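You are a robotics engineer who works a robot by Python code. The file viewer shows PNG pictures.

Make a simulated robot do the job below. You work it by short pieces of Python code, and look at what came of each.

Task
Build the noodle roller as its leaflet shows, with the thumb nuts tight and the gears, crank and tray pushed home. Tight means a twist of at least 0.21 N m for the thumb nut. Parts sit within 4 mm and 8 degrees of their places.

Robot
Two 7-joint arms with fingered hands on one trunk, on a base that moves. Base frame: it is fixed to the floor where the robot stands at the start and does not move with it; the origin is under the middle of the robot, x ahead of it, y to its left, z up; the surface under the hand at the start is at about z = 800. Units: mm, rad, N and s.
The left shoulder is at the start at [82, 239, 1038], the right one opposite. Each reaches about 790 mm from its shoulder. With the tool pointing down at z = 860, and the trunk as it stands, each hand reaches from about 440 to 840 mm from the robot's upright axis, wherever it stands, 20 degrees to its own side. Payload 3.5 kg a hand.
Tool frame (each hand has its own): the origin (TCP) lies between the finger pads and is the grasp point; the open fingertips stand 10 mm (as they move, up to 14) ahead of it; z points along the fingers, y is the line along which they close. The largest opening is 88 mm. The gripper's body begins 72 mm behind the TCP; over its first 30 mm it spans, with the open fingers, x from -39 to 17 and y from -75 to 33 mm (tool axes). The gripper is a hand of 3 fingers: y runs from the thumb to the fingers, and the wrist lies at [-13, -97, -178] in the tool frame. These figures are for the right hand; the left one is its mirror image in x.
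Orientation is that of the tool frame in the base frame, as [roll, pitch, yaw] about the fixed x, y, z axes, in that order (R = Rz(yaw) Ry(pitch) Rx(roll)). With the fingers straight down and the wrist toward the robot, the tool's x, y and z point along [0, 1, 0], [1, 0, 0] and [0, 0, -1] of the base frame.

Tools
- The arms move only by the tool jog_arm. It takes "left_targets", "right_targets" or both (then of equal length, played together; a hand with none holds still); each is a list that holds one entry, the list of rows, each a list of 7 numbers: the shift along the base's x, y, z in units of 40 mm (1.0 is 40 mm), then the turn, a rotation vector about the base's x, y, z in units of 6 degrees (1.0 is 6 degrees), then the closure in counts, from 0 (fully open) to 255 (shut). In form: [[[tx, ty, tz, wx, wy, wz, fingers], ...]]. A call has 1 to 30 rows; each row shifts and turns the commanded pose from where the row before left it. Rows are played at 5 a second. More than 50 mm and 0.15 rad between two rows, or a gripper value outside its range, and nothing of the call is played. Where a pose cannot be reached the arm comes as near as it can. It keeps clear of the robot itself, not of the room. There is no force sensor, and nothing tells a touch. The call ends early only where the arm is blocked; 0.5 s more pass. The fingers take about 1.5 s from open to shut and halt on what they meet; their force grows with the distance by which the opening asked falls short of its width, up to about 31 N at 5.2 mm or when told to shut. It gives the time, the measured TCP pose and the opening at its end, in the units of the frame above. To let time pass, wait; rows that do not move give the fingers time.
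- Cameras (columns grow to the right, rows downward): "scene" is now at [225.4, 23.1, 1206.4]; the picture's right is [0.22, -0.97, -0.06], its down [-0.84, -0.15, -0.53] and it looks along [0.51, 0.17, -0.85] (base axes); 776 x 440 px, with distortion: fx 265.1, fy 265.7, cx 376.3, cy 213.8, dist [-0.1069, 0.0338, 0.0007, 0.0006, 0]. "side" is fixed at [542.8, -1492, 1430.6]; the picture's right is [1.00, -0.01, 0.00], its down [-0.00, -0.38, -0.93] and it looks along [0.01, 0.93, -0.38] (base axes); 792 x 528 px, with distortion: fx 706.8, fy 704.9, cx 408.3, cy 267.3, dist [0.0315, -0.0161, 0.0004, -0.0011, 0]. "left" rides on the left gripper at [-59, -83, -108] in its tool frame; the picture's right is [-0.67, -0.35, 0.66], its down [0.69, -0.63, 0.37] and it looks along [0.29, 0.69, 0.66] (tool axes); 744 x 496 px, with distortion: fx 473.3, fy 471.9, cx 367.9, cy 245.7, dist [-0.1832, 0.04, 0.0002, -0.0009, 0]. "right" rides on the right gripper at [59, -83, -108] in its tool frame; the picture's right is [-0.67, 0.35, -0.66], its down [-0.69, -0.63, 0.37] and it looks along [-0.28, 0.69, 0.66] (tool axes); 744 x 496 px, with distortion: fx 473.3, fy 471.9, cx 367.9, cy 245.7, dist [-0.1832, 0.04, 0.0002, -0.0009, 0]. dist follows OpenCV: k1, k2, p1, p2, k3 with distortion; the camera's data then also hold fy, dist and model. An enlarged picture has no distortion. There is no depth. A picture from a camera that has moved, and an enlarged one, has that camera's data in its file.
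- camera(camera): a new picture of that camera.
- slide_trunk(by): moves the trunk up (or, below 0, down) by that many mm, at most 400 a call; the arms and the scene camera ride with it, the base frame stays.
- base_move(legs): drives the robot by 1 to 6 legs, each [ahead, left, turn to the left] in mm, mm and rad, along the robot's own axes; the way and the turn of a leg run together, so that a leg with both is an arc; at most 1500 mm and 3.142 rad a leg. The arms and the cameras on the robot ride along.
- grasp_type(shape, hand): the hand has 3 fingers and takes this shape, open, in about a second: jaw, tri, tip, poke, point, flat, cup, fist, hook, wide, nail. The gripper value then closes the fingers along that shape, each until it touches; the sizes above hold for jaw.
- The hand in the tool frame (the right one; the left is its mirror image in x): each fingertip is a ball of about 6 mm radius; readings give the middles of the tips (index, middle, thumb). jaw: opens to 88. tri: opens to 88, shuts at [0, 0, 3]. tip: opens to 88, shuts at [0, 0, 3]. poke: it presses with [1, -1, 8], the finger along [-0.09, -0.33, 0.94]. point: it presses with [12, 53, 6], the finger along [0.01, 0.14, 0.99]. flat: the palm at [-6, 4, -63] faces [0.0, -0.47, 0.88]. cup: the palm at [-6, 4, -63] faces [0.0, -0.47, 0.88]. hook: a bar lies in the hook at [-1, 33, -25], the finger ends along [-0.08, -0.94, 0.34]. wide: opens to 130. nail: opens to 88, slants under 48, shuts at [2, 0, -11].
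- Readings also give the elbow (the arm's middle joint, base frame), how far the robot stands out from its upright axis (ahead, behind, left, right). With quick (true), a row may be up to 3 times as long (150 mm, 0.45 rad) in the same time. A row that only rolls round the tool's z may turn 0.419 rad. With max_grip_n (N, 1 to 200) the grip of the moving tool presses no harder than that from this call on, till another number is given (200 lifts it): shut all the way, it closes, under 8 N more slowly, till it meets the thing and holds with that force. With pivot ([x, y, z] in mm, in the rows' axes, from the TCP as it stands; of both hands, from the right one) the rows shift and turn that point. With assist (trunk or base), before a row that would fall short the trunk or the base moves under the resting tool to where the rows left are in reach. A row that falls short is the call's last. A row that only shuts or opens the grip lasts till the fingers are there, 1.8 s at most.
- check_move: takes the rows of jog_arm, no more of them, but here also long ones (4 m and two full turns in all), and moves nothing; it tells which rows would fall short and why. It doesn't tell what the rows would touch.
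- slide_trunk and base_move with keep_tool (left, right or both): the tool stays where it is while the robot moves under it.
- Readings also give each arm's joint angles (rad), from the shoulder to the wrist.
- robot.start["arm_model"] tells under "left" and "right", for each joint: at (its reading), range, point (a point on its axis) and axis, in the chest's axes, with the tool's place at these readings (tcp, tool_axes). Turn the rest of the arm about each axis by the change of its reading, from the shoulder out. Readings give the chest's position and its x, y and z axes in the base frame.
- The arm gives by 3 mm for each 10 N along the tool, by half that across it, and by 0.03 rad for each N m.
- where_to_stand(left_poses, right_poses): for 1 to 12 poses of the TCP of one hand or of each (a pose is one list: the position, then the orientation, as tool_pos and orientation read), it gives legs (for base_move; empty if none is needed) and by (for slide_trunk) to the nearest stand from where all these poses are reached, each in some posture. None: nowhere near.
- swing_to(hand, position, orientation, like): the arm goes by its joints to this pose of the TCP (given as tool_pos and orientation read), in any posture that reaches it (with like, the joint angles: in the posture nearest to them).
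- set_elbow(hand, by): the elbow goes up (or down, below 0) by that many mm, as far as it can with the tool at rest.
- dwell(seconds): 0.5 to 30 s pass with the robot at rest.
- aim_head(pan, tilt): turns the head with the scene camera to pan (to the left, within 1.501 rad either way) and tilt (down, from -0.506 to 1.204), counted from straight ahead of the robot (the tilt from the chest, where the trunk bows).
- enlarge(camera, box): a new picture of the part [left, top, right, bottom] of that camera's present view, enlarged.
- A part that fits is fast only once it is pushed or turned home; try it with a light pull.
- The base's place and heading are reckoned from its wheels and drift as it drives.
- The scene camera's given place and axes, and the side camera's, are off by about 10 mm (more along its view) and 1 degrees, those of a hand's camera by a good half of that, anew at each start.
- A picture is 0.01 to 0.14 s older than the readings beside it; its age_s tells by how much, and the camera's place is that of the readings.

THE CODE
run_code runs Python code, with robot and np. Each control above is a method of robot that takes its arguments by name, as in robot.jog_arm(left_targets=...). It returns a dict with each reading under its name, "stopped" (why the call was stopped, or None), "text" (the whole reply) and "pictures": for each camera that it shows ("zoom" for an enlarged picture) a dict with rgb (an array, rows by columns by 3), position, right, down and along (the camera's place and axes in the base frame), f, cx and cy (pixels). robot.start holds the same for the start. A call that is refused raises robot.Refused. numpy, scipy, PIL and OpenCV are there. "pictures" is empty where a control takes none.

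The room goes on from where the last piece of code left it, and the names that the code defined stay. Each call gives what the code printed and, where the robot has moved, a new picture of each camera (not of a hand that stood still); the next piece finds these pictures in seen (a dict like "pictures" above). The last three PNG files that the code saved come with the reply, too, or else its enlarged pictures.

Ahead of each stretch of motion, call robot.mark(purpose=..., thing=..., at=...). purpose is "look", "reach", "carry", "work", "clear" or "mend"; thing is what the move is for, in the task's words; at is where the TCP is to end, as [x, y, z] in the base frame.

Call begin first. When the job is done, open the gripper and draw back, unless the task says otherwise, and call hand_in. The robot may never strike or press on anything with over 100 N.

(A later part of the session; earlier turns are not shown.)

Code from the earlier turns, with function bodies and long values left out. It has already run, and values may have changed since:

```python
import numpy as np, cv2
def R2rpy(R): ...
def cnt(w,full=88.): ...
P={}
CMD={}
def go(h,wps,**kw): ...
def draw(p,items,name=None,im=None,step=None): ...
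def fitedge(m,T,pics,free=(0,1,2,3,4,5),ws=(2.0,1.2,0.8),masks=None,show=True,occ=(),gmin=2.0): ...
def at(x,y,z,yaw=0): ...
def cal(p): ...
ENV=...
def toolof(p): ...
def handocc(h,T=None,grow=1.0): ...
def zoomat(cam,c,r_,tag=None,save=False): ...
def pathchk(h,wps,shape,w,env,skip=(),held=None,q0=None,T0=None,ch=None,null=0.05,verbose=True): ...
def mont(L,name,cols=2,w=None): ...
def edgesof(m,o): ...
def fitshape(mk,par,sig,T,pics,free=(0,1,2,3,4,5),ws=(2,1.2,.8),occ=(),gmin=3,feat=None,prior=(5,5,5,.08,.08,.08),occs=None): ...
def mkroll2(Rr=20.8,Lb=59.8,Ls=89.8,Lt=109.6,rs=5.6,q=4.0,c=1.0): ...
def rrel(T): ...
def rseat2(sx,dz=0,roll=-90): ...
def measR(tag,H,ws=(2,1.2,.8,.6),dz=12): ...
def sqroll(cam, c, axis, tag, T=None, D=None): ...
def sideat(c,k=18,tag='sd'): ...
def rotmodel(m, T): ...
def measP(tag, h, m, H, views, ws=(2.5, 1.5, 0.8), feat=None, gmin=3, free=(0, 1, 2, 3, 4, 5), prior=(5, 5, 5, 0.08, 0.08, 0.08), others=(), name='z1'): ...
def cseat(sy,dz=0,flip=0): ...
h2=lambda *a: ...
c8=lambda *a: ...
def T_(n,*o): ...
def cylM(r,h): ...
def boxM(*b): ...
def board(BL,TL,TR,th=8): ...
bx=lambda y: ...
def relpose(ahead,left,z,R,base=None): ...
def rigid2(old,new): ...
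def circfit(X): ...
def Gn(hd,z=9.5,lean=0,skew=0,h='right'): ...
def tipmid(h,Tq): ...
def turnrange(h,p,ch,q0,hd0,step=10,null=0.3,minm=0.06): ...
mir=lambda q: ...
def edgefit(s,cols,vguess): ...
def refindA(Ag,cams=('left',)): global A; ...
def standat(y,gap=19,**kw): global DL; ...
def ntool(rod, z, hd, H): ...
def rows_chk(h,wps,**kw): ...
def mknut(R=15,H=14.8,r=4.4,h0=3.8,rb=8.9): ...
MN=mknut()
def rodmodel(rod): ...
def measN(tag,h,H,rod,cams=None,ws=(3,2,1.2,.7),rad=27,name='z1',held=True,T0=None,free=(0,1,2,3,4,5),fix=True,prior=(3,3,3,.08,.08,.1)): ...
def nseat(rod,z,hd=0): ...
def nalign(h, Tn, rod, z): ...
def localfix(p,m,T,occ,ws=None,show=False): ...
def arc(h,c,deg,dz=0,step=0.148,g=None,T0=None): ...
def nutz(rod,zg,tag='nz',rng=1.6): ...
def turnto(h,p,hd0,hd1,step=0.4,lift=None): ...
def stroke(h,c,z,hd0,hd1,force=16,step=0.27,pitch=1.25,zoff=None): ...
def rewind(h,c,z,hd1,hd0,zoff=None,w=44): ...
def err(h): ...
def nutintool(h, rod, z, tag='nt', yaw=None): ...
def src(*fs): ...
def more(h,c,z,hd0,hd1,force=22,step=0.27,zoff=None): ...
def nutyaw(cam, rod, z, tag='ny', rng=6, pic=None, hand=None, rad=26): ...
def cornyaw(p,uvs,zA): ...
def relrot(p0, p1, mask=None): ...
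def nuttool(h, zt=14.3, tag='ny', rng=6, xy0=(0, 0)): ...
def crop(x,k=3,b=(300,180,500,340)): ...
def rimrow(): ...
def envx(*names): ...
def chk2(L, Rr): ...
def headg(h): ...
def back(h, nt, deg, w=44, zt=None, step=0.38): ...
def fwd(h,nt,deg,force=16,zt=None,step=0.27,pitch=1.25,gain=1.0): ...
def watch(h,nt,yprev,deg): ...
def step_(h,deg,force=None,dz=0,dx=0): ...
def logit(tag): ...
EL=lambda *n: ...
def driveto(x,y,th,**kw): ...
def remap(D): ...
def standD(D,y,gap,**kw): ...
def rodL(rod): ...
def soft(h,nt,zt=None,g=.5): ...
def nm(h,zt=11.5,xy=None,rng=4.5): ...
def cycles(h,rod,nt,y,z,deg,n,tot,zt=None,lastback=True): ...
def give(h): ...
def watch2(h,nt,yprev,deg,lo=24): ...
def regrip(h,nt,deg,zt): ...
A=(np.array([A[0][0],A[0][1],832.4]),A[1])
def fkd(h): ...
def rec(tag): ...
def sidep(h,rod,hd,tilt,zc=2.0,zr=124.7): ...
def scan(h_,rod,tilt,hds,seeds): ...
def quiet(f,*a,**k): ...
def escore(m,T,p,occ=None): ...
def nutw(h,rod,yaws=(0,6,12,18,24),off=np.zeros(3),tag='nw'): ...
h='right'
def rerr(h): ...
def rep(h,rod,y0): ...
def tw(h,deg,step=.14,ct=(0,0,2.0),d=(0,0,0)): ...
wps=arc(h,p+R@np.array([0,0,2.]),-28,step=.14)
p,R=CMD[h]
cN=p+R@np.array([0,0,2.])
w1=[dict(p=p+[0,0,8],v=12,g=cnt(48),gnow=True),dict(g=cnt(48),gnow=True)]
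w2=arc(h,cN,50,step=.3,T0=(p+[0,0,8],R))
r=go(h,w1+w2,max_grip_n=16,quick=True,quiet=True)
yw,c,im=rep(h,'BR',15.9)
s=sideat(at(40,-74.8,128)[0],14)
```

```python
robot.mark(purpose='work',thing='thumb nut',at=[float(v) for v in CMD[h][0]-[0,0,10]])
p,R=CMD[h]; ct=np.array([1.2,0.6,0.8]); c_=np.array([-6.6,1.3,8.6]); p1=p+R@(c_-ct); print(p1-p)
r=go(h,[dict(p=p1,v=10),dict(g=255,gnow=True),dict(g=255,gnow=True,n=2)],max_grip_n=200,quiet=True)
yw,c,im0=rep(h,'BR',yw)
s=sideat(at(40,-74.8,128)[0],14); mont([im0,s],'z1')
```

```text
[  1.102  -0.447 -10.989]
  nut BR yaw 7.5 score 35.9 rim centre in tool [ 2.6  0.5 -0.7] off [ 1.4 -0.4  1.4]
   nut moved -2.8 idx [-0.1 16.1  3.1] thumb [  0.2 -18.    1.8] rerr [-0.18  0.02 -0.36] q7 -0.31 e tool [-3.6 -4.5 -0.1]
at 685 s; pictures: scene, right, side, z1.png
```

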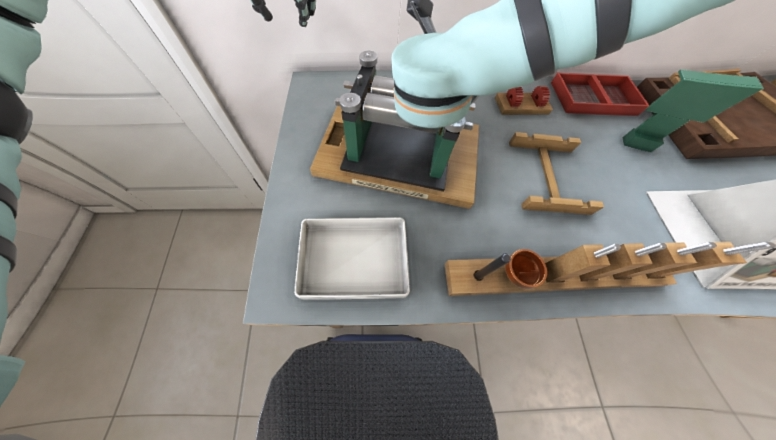

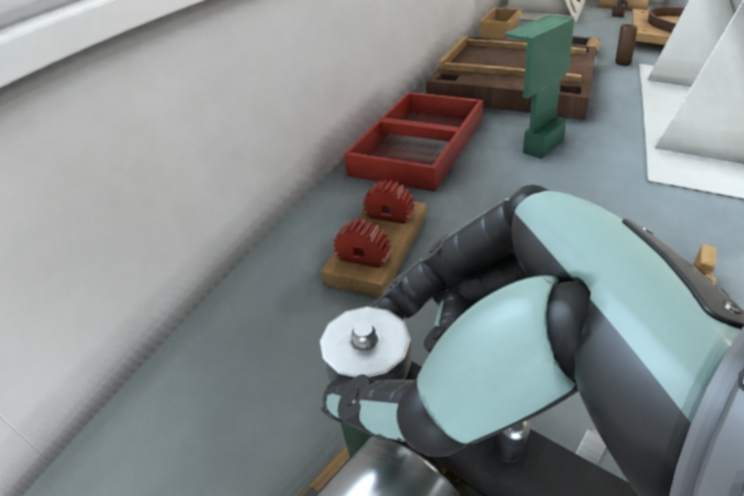

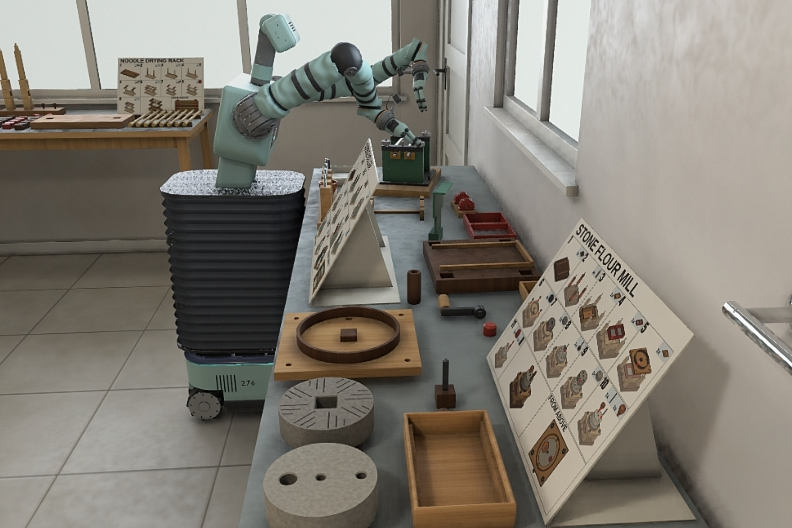

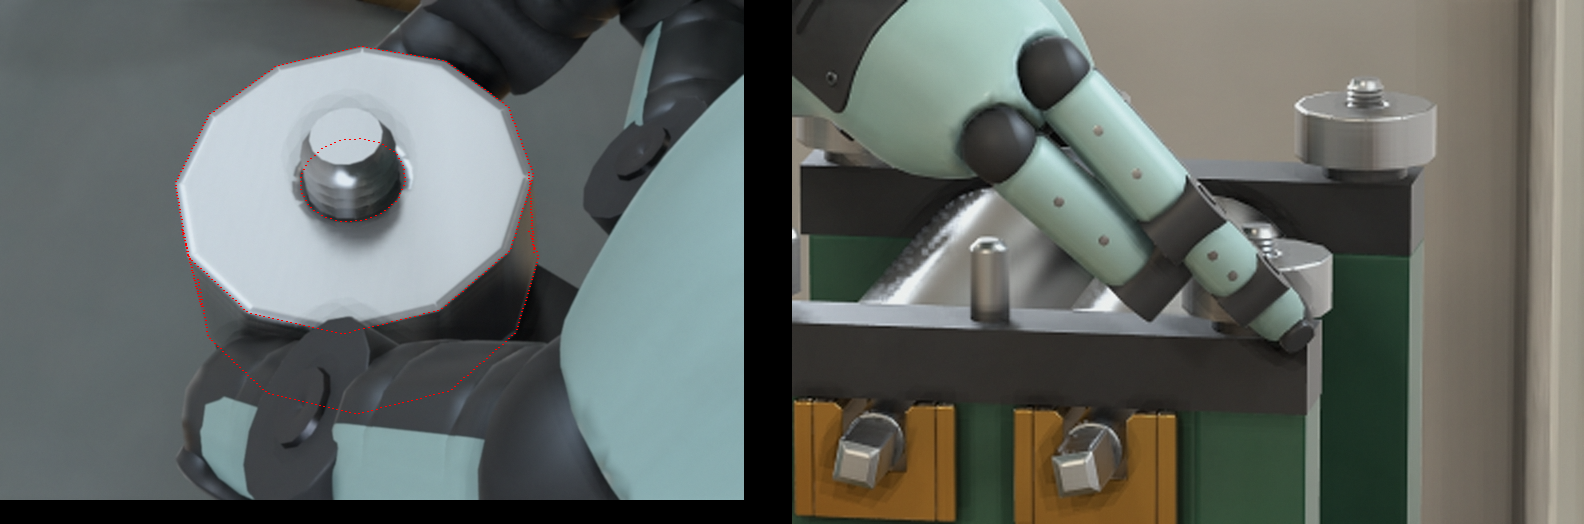

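```python
r=tw(h,28,ct=(1.6,.5,.3),d=(0,0,.8)); print(r['stopped']); yw,c,im=rep(h,'BR',yw); s=sideat(at(40,-74.8,128)[0],14); mont([im,s],'z1')
```

```text
None
  nut BR yaw 6.5 score 25.5 rim centre in tool [-2.   0.9 -7.3] off [ 1.6 -1.  -0.1]
   nut moved 1.1 idx [ 1.7 12.4  3.6] thumb [  2.7 -15.7   0.8] rerr [-0.64 -0.38 -0.46] q7 -0.62 e tool [-2.7 -3.4  6. ]
at 686 s; pictures: scene, right, side, z1.png
```

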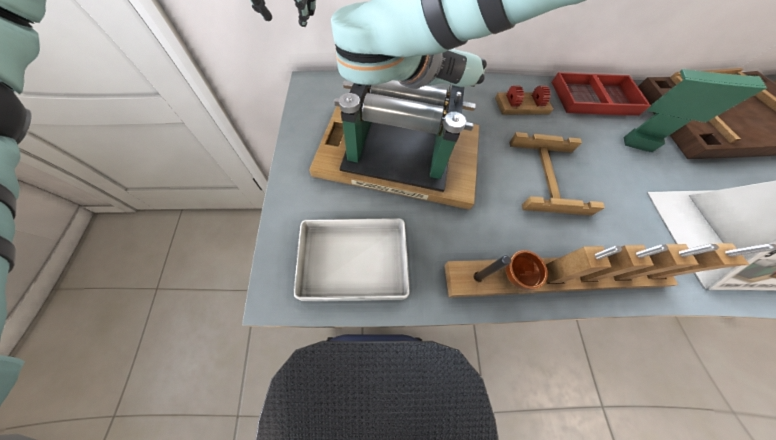

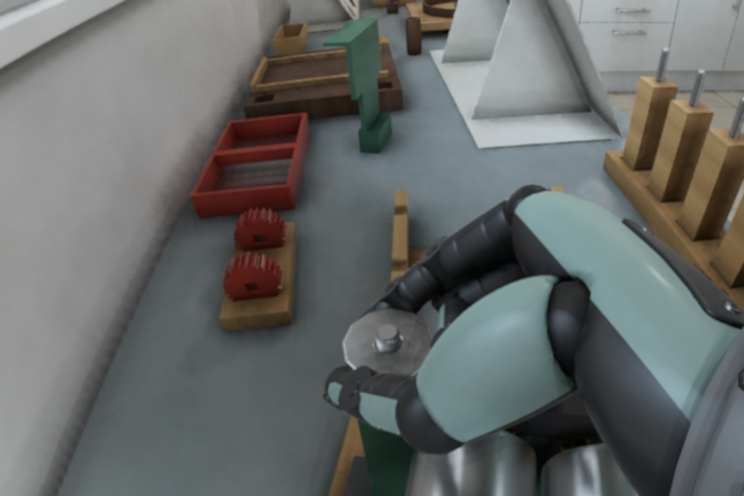

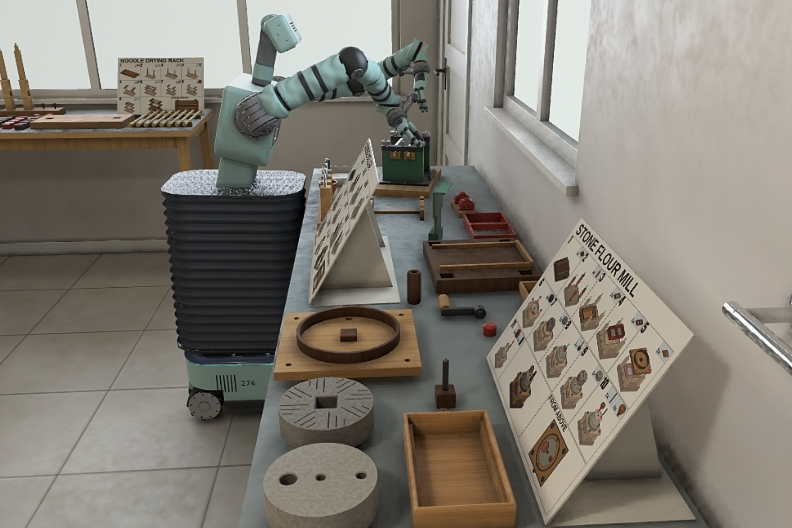

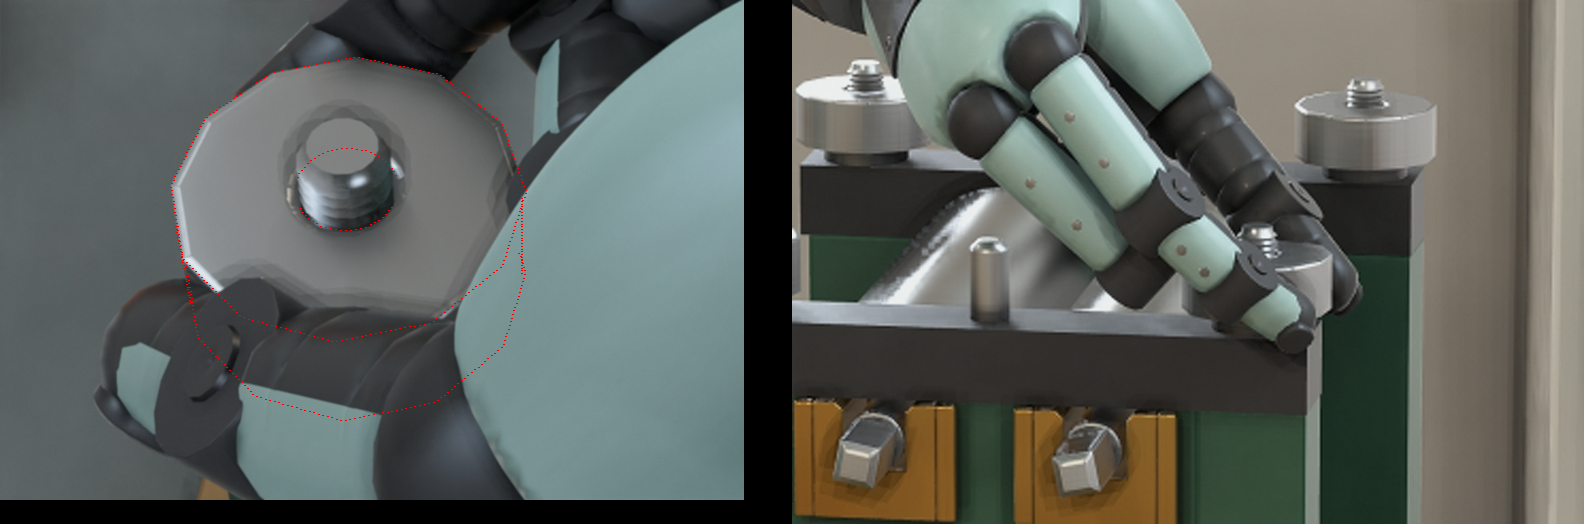

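```python
r=tw(h,14,ct=(-1,.5,-3)); print(r['stopped']); yw,c,im=rep(h,'BR',yw); s=sideat(at(40,-74.8,128)[0],14); mont([im,s],'z1')
```

```text
None
  nut BR yaw 6.3 score 19.1 rim centre in tool [-3.5  0.5 -9.9] off [ 2.2 -2.6 -0.9]
   nut moved 0.2 idx [1.  9.8 1.9] thumb [  2.5 -13.6   0.8] rerr [-0.5  -0.32 -0.29] q7 -0.44 e tool [-1.7 -0.9  8.3]
at 687 s; pictures: scene, right, side, z1.png
```

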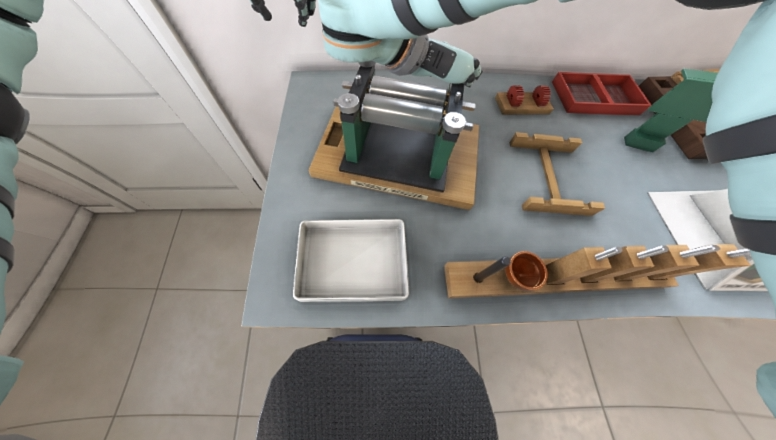

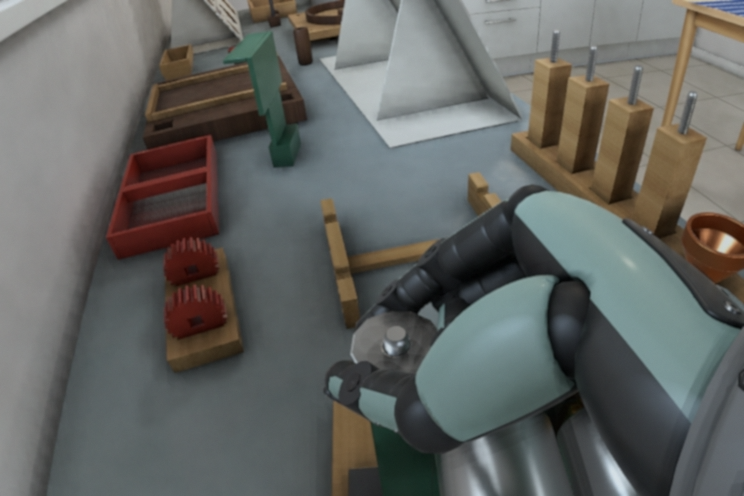

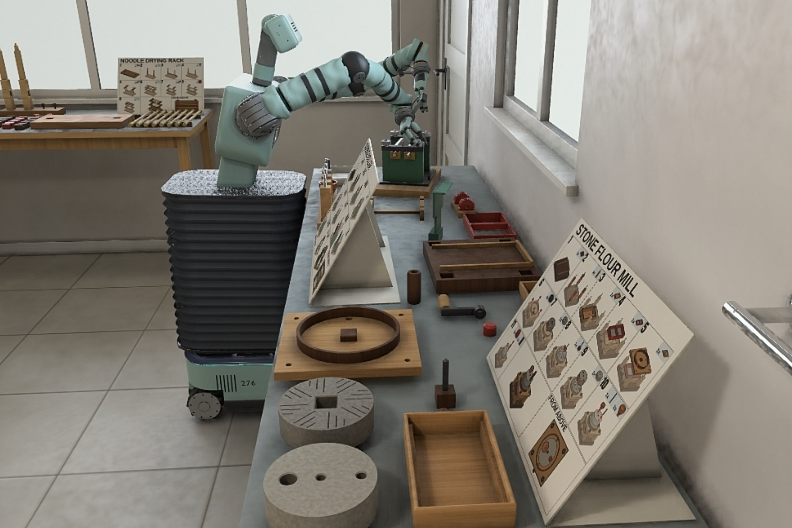

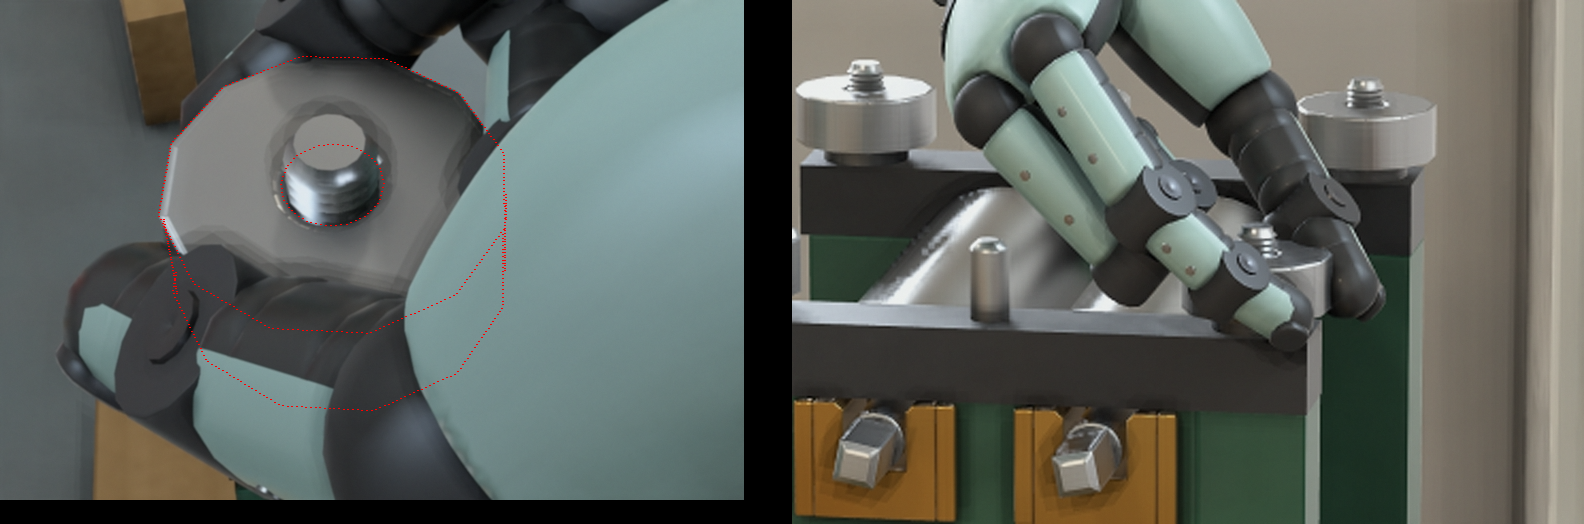

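```python
robot.mark(purpose='reach',thing='thumb nut',at=[float(v) for v in sidep(h,'FR',-72,50)[0]])
p,R=CMD[h]; e0=np.array([-3.5,3.2,-4.2]); Tg=sidep(h,'FR',-72,50)
wps=[dict(g=cnt(48),gnow=True),dict(p=p+[0,0,26]-R[:,2]*6,v=20),dict(p=Tg[0]-e0+[0,0,26],R=Tg[1],v=35,w=.14),dict(p=Tg[0]-e0+[0,0,10],v=12)]
pathchk(h,wps,'tip',48,ENV)
r=go(h,wps,max_grip_n=16,quiet=True); print(r['stopped'])
ywF,c,im=rep(h,'FR',0); s=sideat(at(-54,-74.8,128)[0],14); mont([im,s],'z1')
```

```text
wp 0 [553. 730. 960.] (6.5, 'asm', 'ttip')  m 0.43 e 0 [ 2.34  0.38 -2.13  1.36 -2.25  2.33 -0.37] [ 350.  661. 1202.]
  wp 1 [549. 732. 990.] (10.7, 'asm', 'ttip')  m 0.40 e 0 [ 2.42  0.38 -2.16  1.36 -2.2   2.33 -0.42] [ 338.  664. 1224.]
  wp 2 [443. 743. 989.] (21.1, 'asm', 'ttip')  m 0.21 e 0 [ 2.61  0.69 -2.03  2.31 -2.42  1.95 -0.08] [ 307.  582. 1289.]
  wp 3 [443. 743. 973.] (7.9, 'asm', 'ttip')  m 0.20 e 0 [ 2.58  0.66 -2.04  2.31 -2.44  1.95 -0.03] [ 314.  591. 1281.]
None
  nut FR yaw 28.1 score 38.4 rim centre in tool [-9.4  3.9  9.1] off [ 2.7 -1.1 -3.2]
   nut moved 1.9 idx [ 0.  30.1  2.7] thumb [  0.7 -31.2   2.9] rerr [-0.27 -0.21 -0.48] q7 -0.53 e tool [-2.6 -4.5  3.4]
at 691 s; pictures: scene, right, side, z1.png
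```

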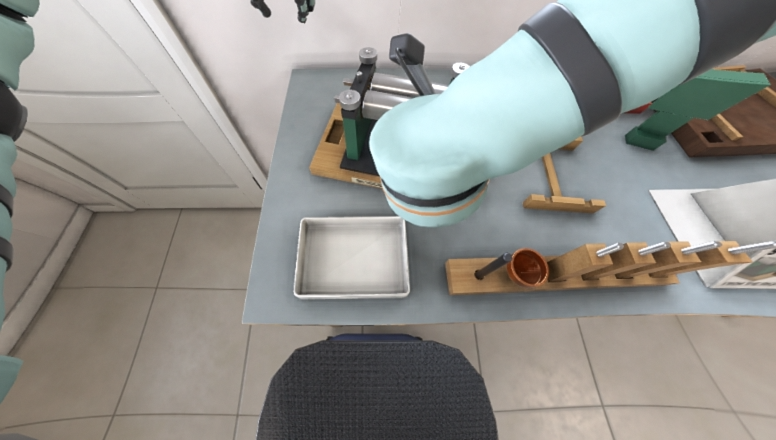

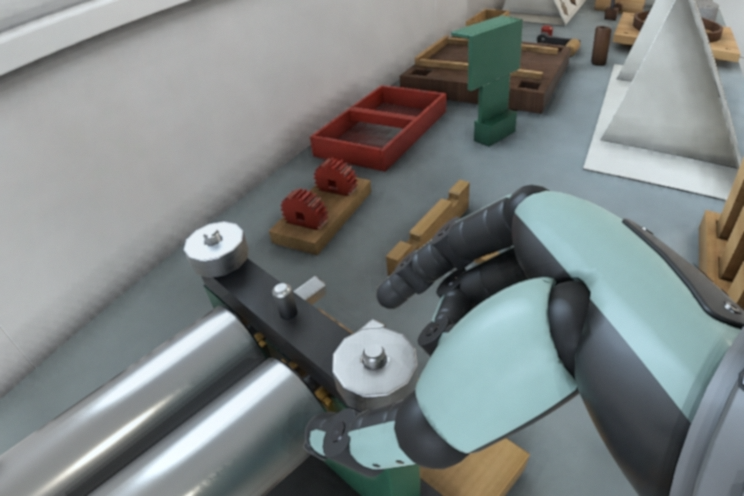

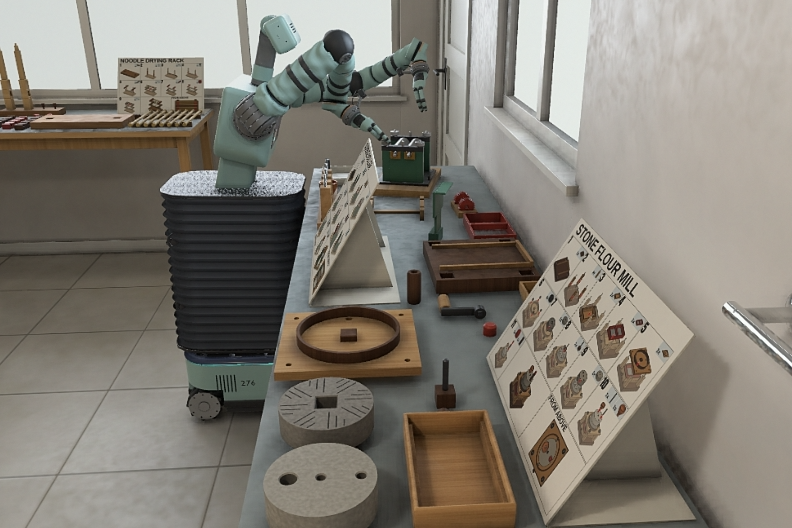

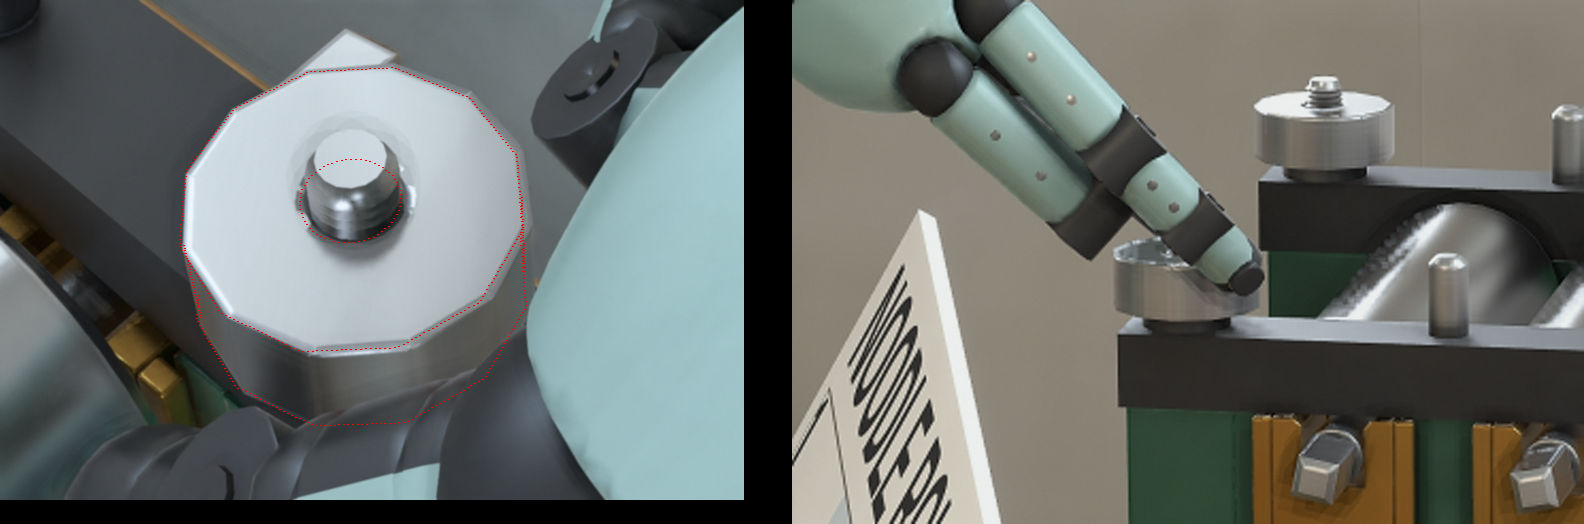

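```python
def nutw(h,rod,yaws=(0,6,12,18,24),off=np.array([1.5,-1,0.]),tag='nw'):
    T0=nseat(rod,115.3); p=cal(zoomat(h,T0[0]+off+[0,0,9],24,tag)); Tq=toolof(p); ho=handocc(h,Tq); best=None
    for yw in yaws:
        T=nseat(rod,115.3,yw); T=(T[0]+off,T[1])
        T=quiet(fitedge,MN,T,[p],free=(0,1),ws=(4,2.5,1.5),occ=[ho],prior=(4,4,4,.1,.1,.1),show=False)
        T=quiet(fitedge,MN,T,[p],free=(0,1,2,5),ws=(1.2,.8,.5,.35),occ=[ho],prior=(4,4,.05,.1,.1,.2),show=False)
        s=escore(MN,T,p)
        if best is None or s>best[0]: best=(s,T)
    s,T=best; yw=np.degrees(R2rpy(A[1].T@T[1])[2])%30; c=(T[0]+[0,0,9.3]-Tq[0])@Tq[1]
    print('  nut',rod,'yaw %.1f score %.1f'%(yw,s),'rim centre in tool',c.round(1),'off',(T[0]-T0[0]).round(1)); return yw,c,T,draw(p,[(MN,T)])
ywF,c,T,im=nutw(h,'FR'); mont([im],'z1')
```

```text
nut FR yaw 0.3 score 37.6 rim centre in tool [-8.9  3.   7.5] off [ 1.6 -0.5 -1.8]
at 691 s; pictures: z1.png
```

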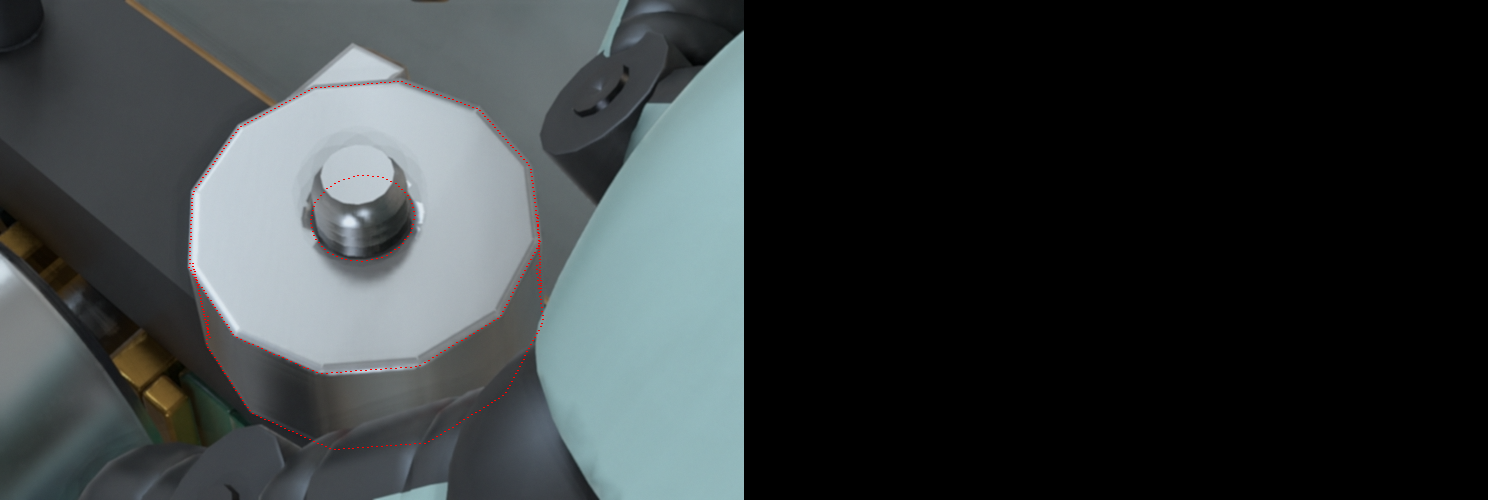

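```python
robot.mark(purpose='work',thing='thumb nut',at=[float(v) for v in CMD[h][0]-[0,0,10]])
p,R=CMD[h]; p1=p+R@(np.array([-8.5,2.3,6.8])-np.array([0.2,0.8,3.0])); print(p1-p)
r=go(h,[dict(p=p1,v=10),dict(g=255,gnow=True),dict(g=255,gnow=True,n=1)],max_grip_n=200,quiet=True)
yw,c,im0=rep(h,'FR',0.3)
if np.abs(c-[0.2,.8,2.6]).max()<2.6:
    r=tw(h,26); yw,c,im=rep(h,'FR',yw)
s=sideat(at(-54,-74.8,128)[0],14); mont([im0,im,s],'z1')
```

```text
[-2.087 -2.255 -9.107]
  nut FR yaw 0.5 score 34.2 rim centre in tool [0.7 1.1 3.5] off [ 1.2 -1.1  0.2]
   nut moved -0.2 idx [-0.2 18.   2.8] thumb [ -0.2 -17.9   3.8] rerr [-0.39 -0.21 -0.48] q7 -0.54 e tool [-4.  -4.2  2.1]
  nut FR yaw 29.1 score 35.5 rim centre in tool [-0.3  2.1  2.9] off [ 0.9 -2.1  0.1]
   nut moved 1.3 idx [ 1.7 18.4  3.8] thumb [ -5.6 -14.9   0.5] rerr [ 0.49 -0.15 -0.54] q7 -0.51 e tool [-3.6 -4.8  1.1]
at 694 s; pictures: scene, right, side, z1.png
```

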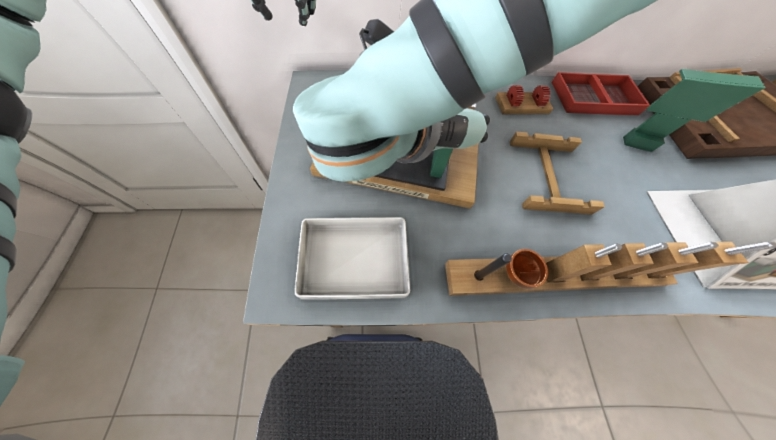

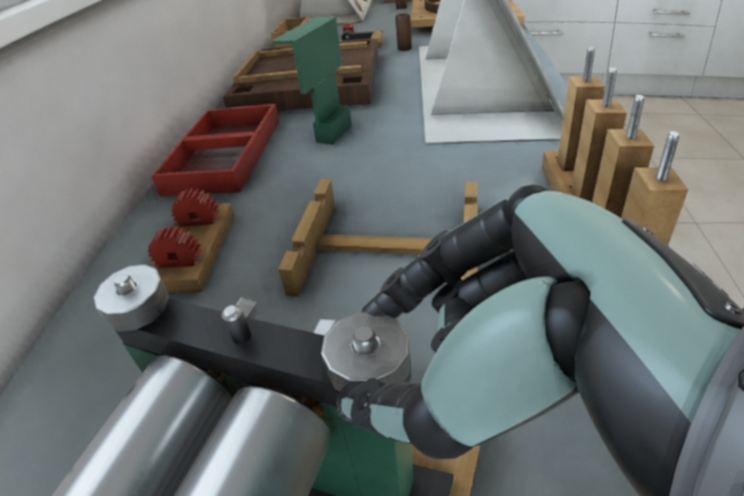

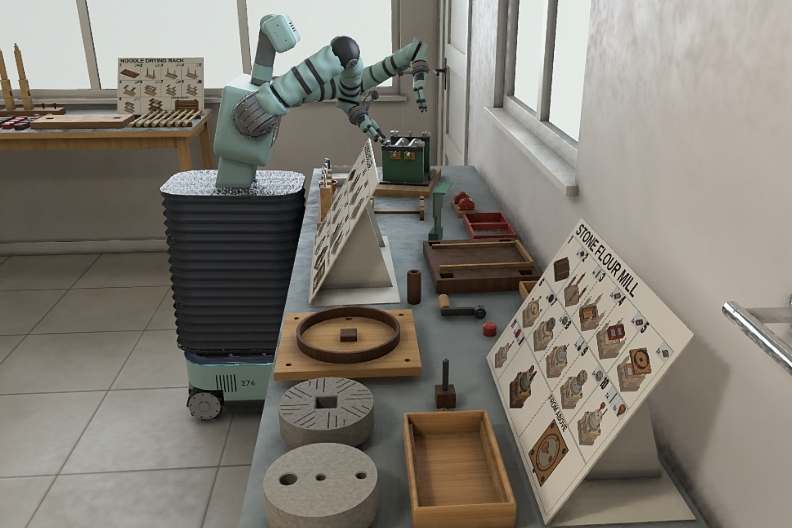

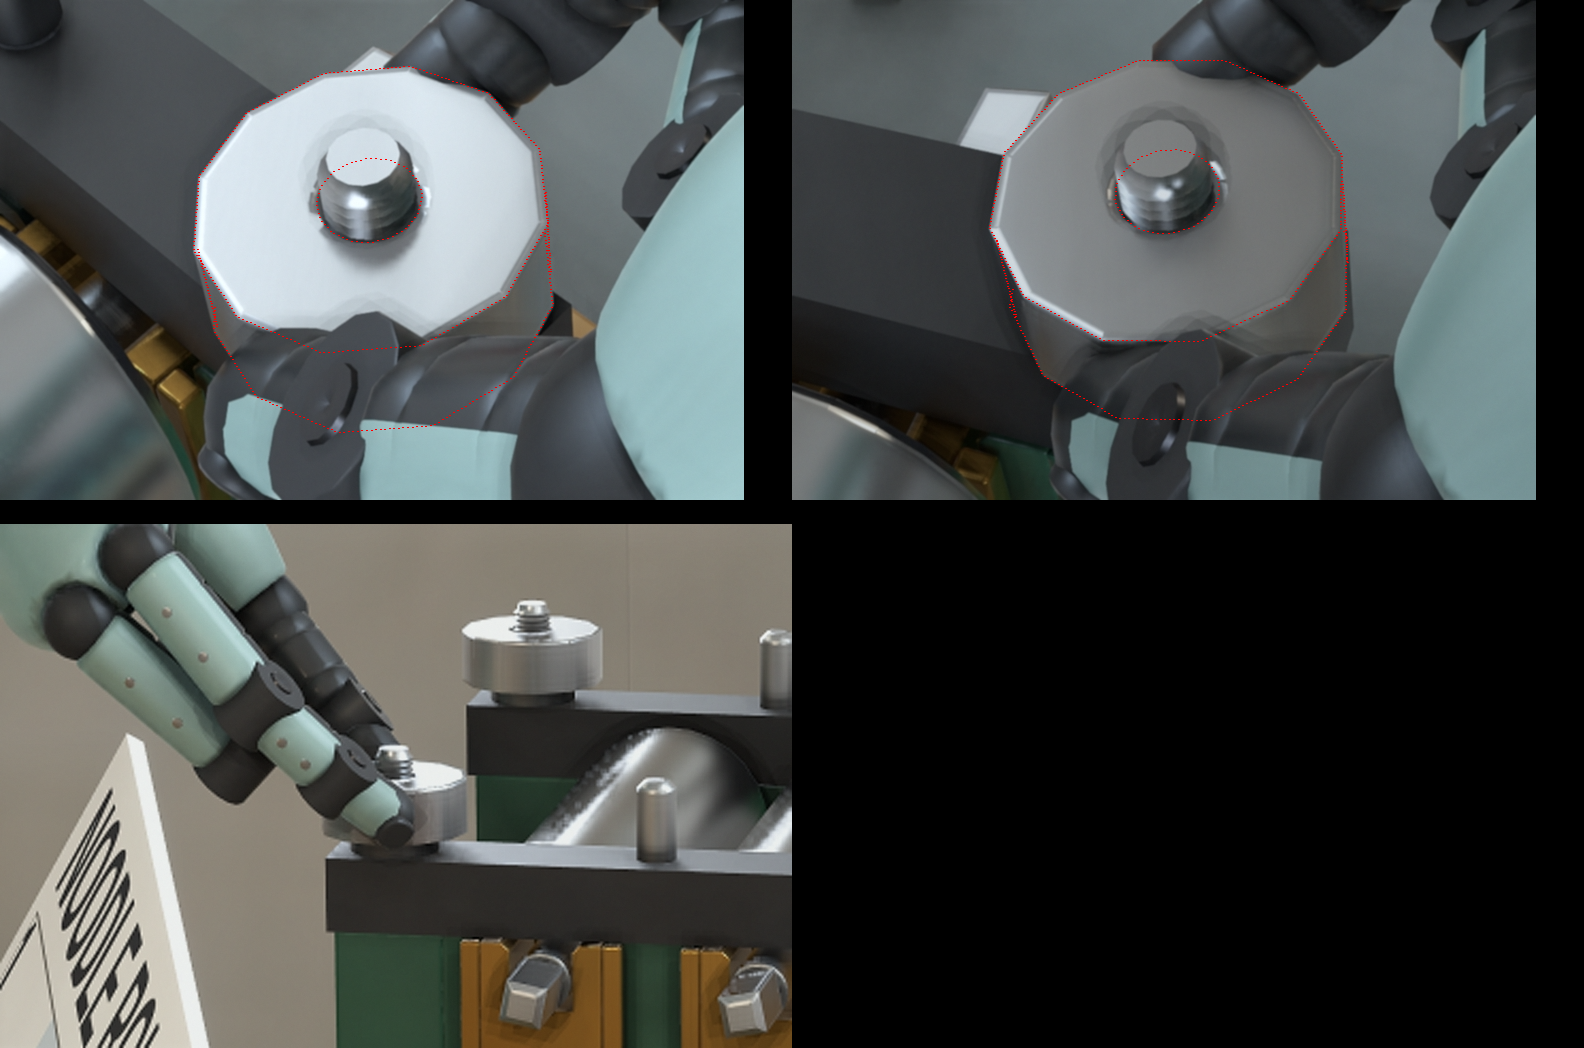

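```python
r=tw(h,13); yw,c,im=rep(h,'FR',yw); s=sideat(at(-54,-74.8,128)[0],14); mont([im,s],'z1')
```

```text
nut FR yaw 19.7 score 35.2 rim centre in tool [0.1 2.  3.3] off [ 1.4 -1.9 -0.3]
   nut moved 9.4 idx [ 1.7 18.4  3.8] thumb [ -5.6 -14.9   0.5] rerr [ 0.48 -0.32 -0.28] q7 -0.37 e tool [-4.5 -4.3  0.2]
at 695 s; pictures: scene, right, side, z1.png
```

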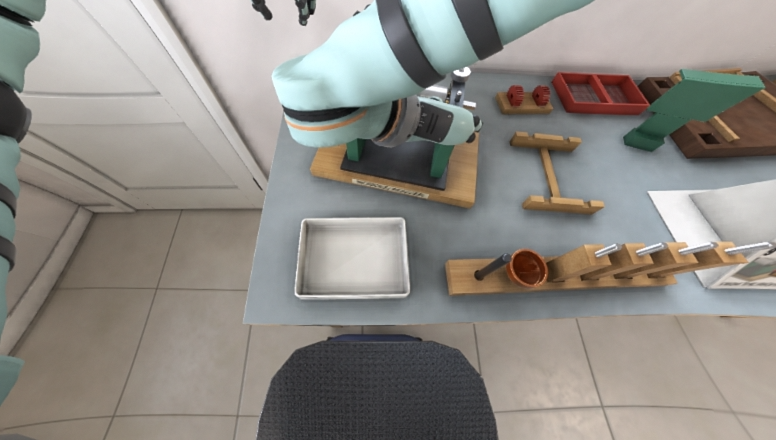

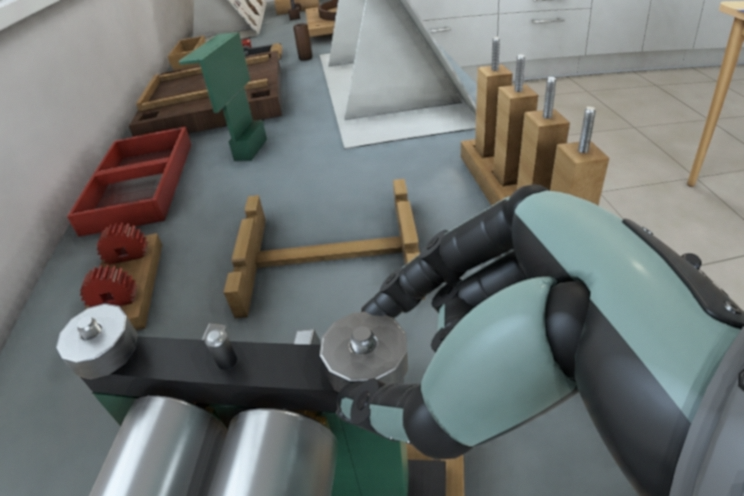

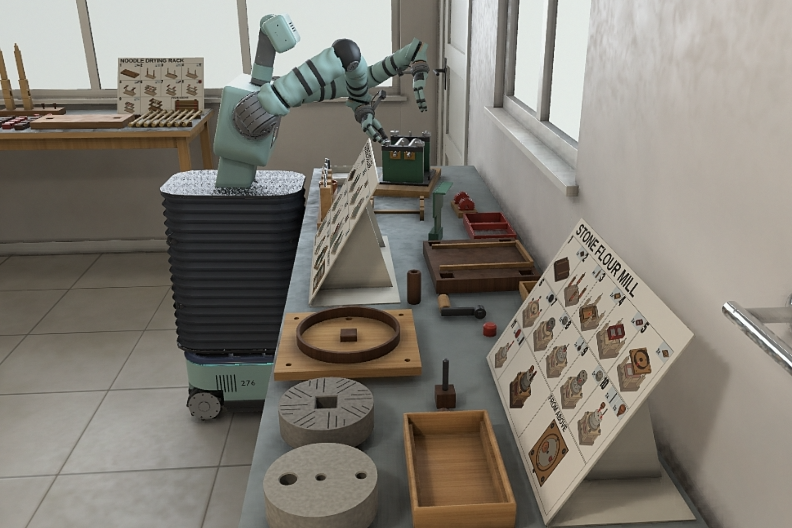

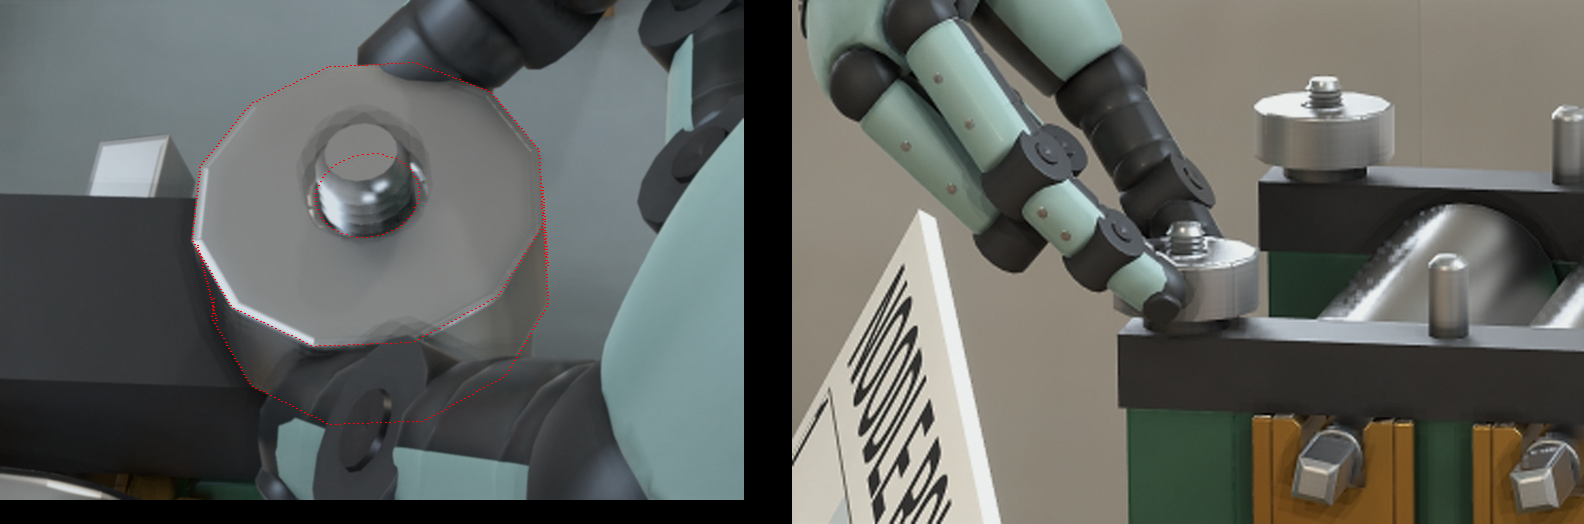

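```python
p,R=CMD[h]; wps=arc(h,p+R@np.array([0,0,2.]),-36,step=.21); pathchk(h,wps,'tip',32,ENV)
r=tw(h,12); print(r['stopped']); yw,c,im=rep(h,'FR',yw); s=sideat(at(-54,-74.8,128)[0],14); mont([im,s],'z1')
```

```text
wp 0 [441. 742. 963.] (-3.5, 'asm', 'ttip')  m 0.40 e 0 [ 2.43  0.39 -2.02  1.67 -2.12  2.47 -0.11] [ 331.  667. 1229.]
  wp 1 [442. 742. 963.] (-2.5, 'asm', 'ttip')  m 0.34 e 0 [ 2.43  0.33 -2.1   1.5  -2.    2.52 -0.12] [ 328.  683. 1222.]
  wp 2 [442. 742. 963.] (-1.4, 'asm', 'ttip')  m 0.26 e 0 [ 2.42  0.27 -2.19  1.34 -1.89  2.6  -0.16] [ 327.  697. 1213.]
None
  nut FR yaw 20.5 score 36.2 rim centre in tool [4.8 0.4 8.9] off [ 1.8 -1.4  0.1]
   nut moved -0.8 idx [ 1.  15.   2.9] thumb [ -2.7 -15.5   0.9] rerr [-0.42 -0.32 -0.74] q7 -0.83 e tool [-10.9  -2.8  -4.6]
at 696 s; pictures: scene, right, side, z1.png
```

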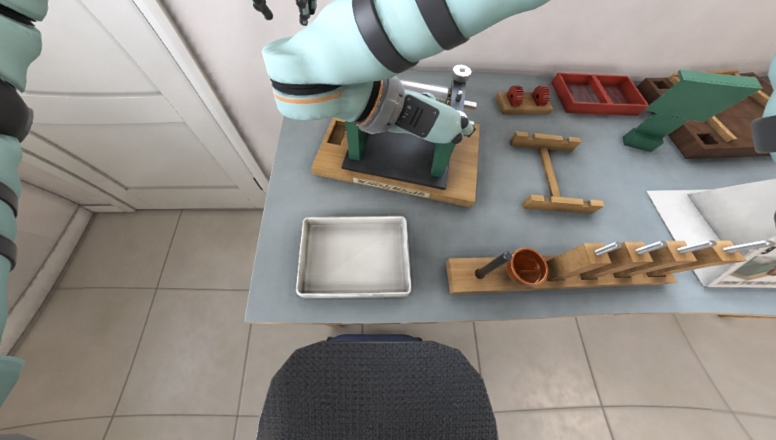

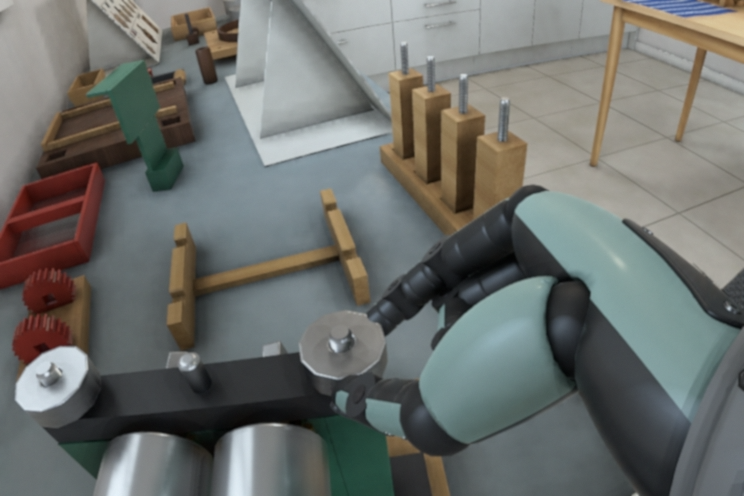

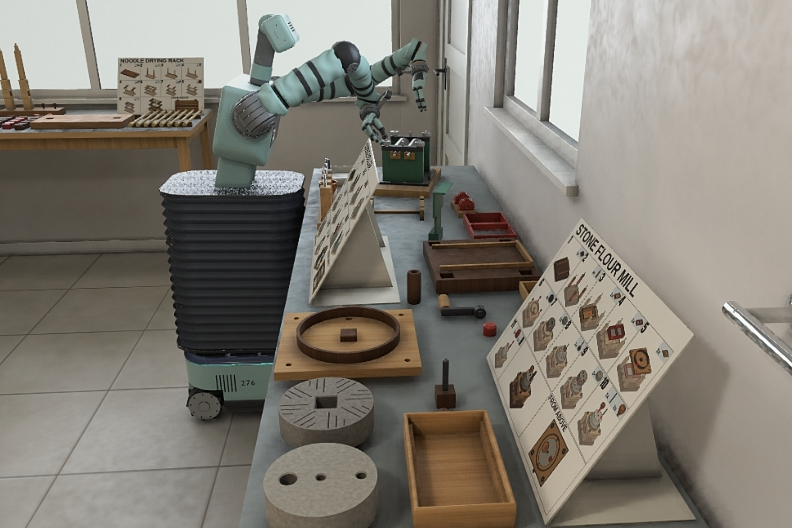

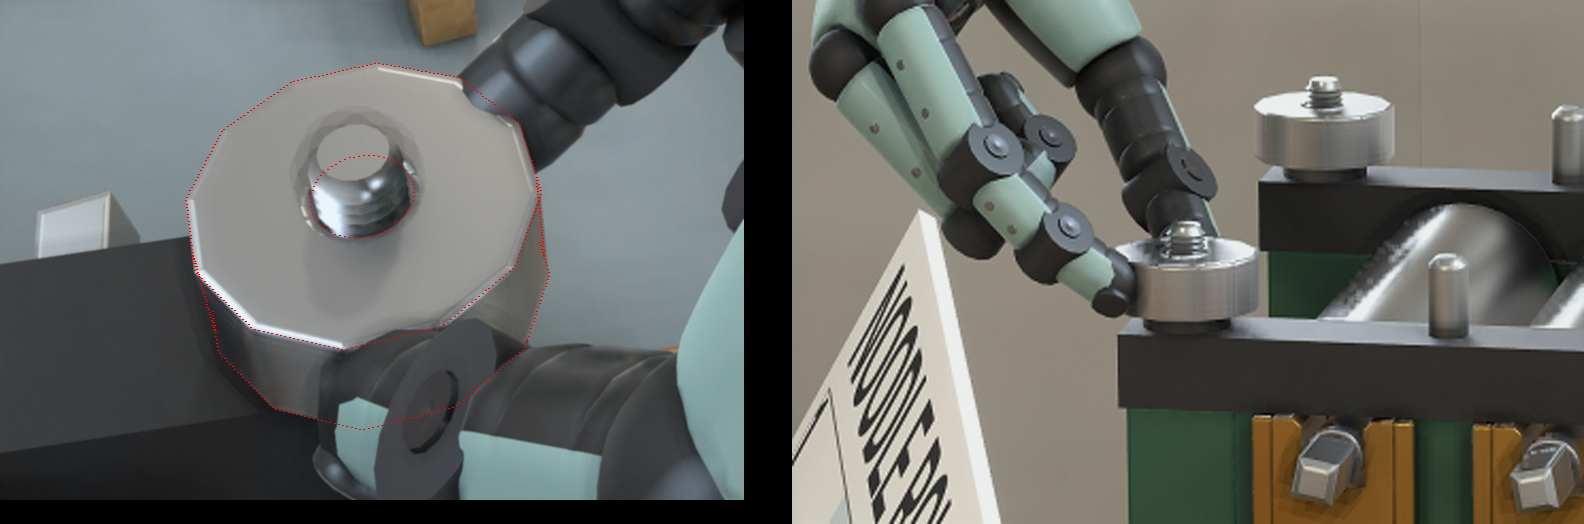

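```python
mont([P['g450_r'],P['g450_s'],P['g450_side'],P['lf3']],'z1'); print([k for k in P if 'lf' in k or 'leaf' in k][:30])
```

```text
['c4_lf', 'lf1', 'lf2', 'lf3', 'lf4', 'ck_lf']
at 696 s; pictures: z1.png
```

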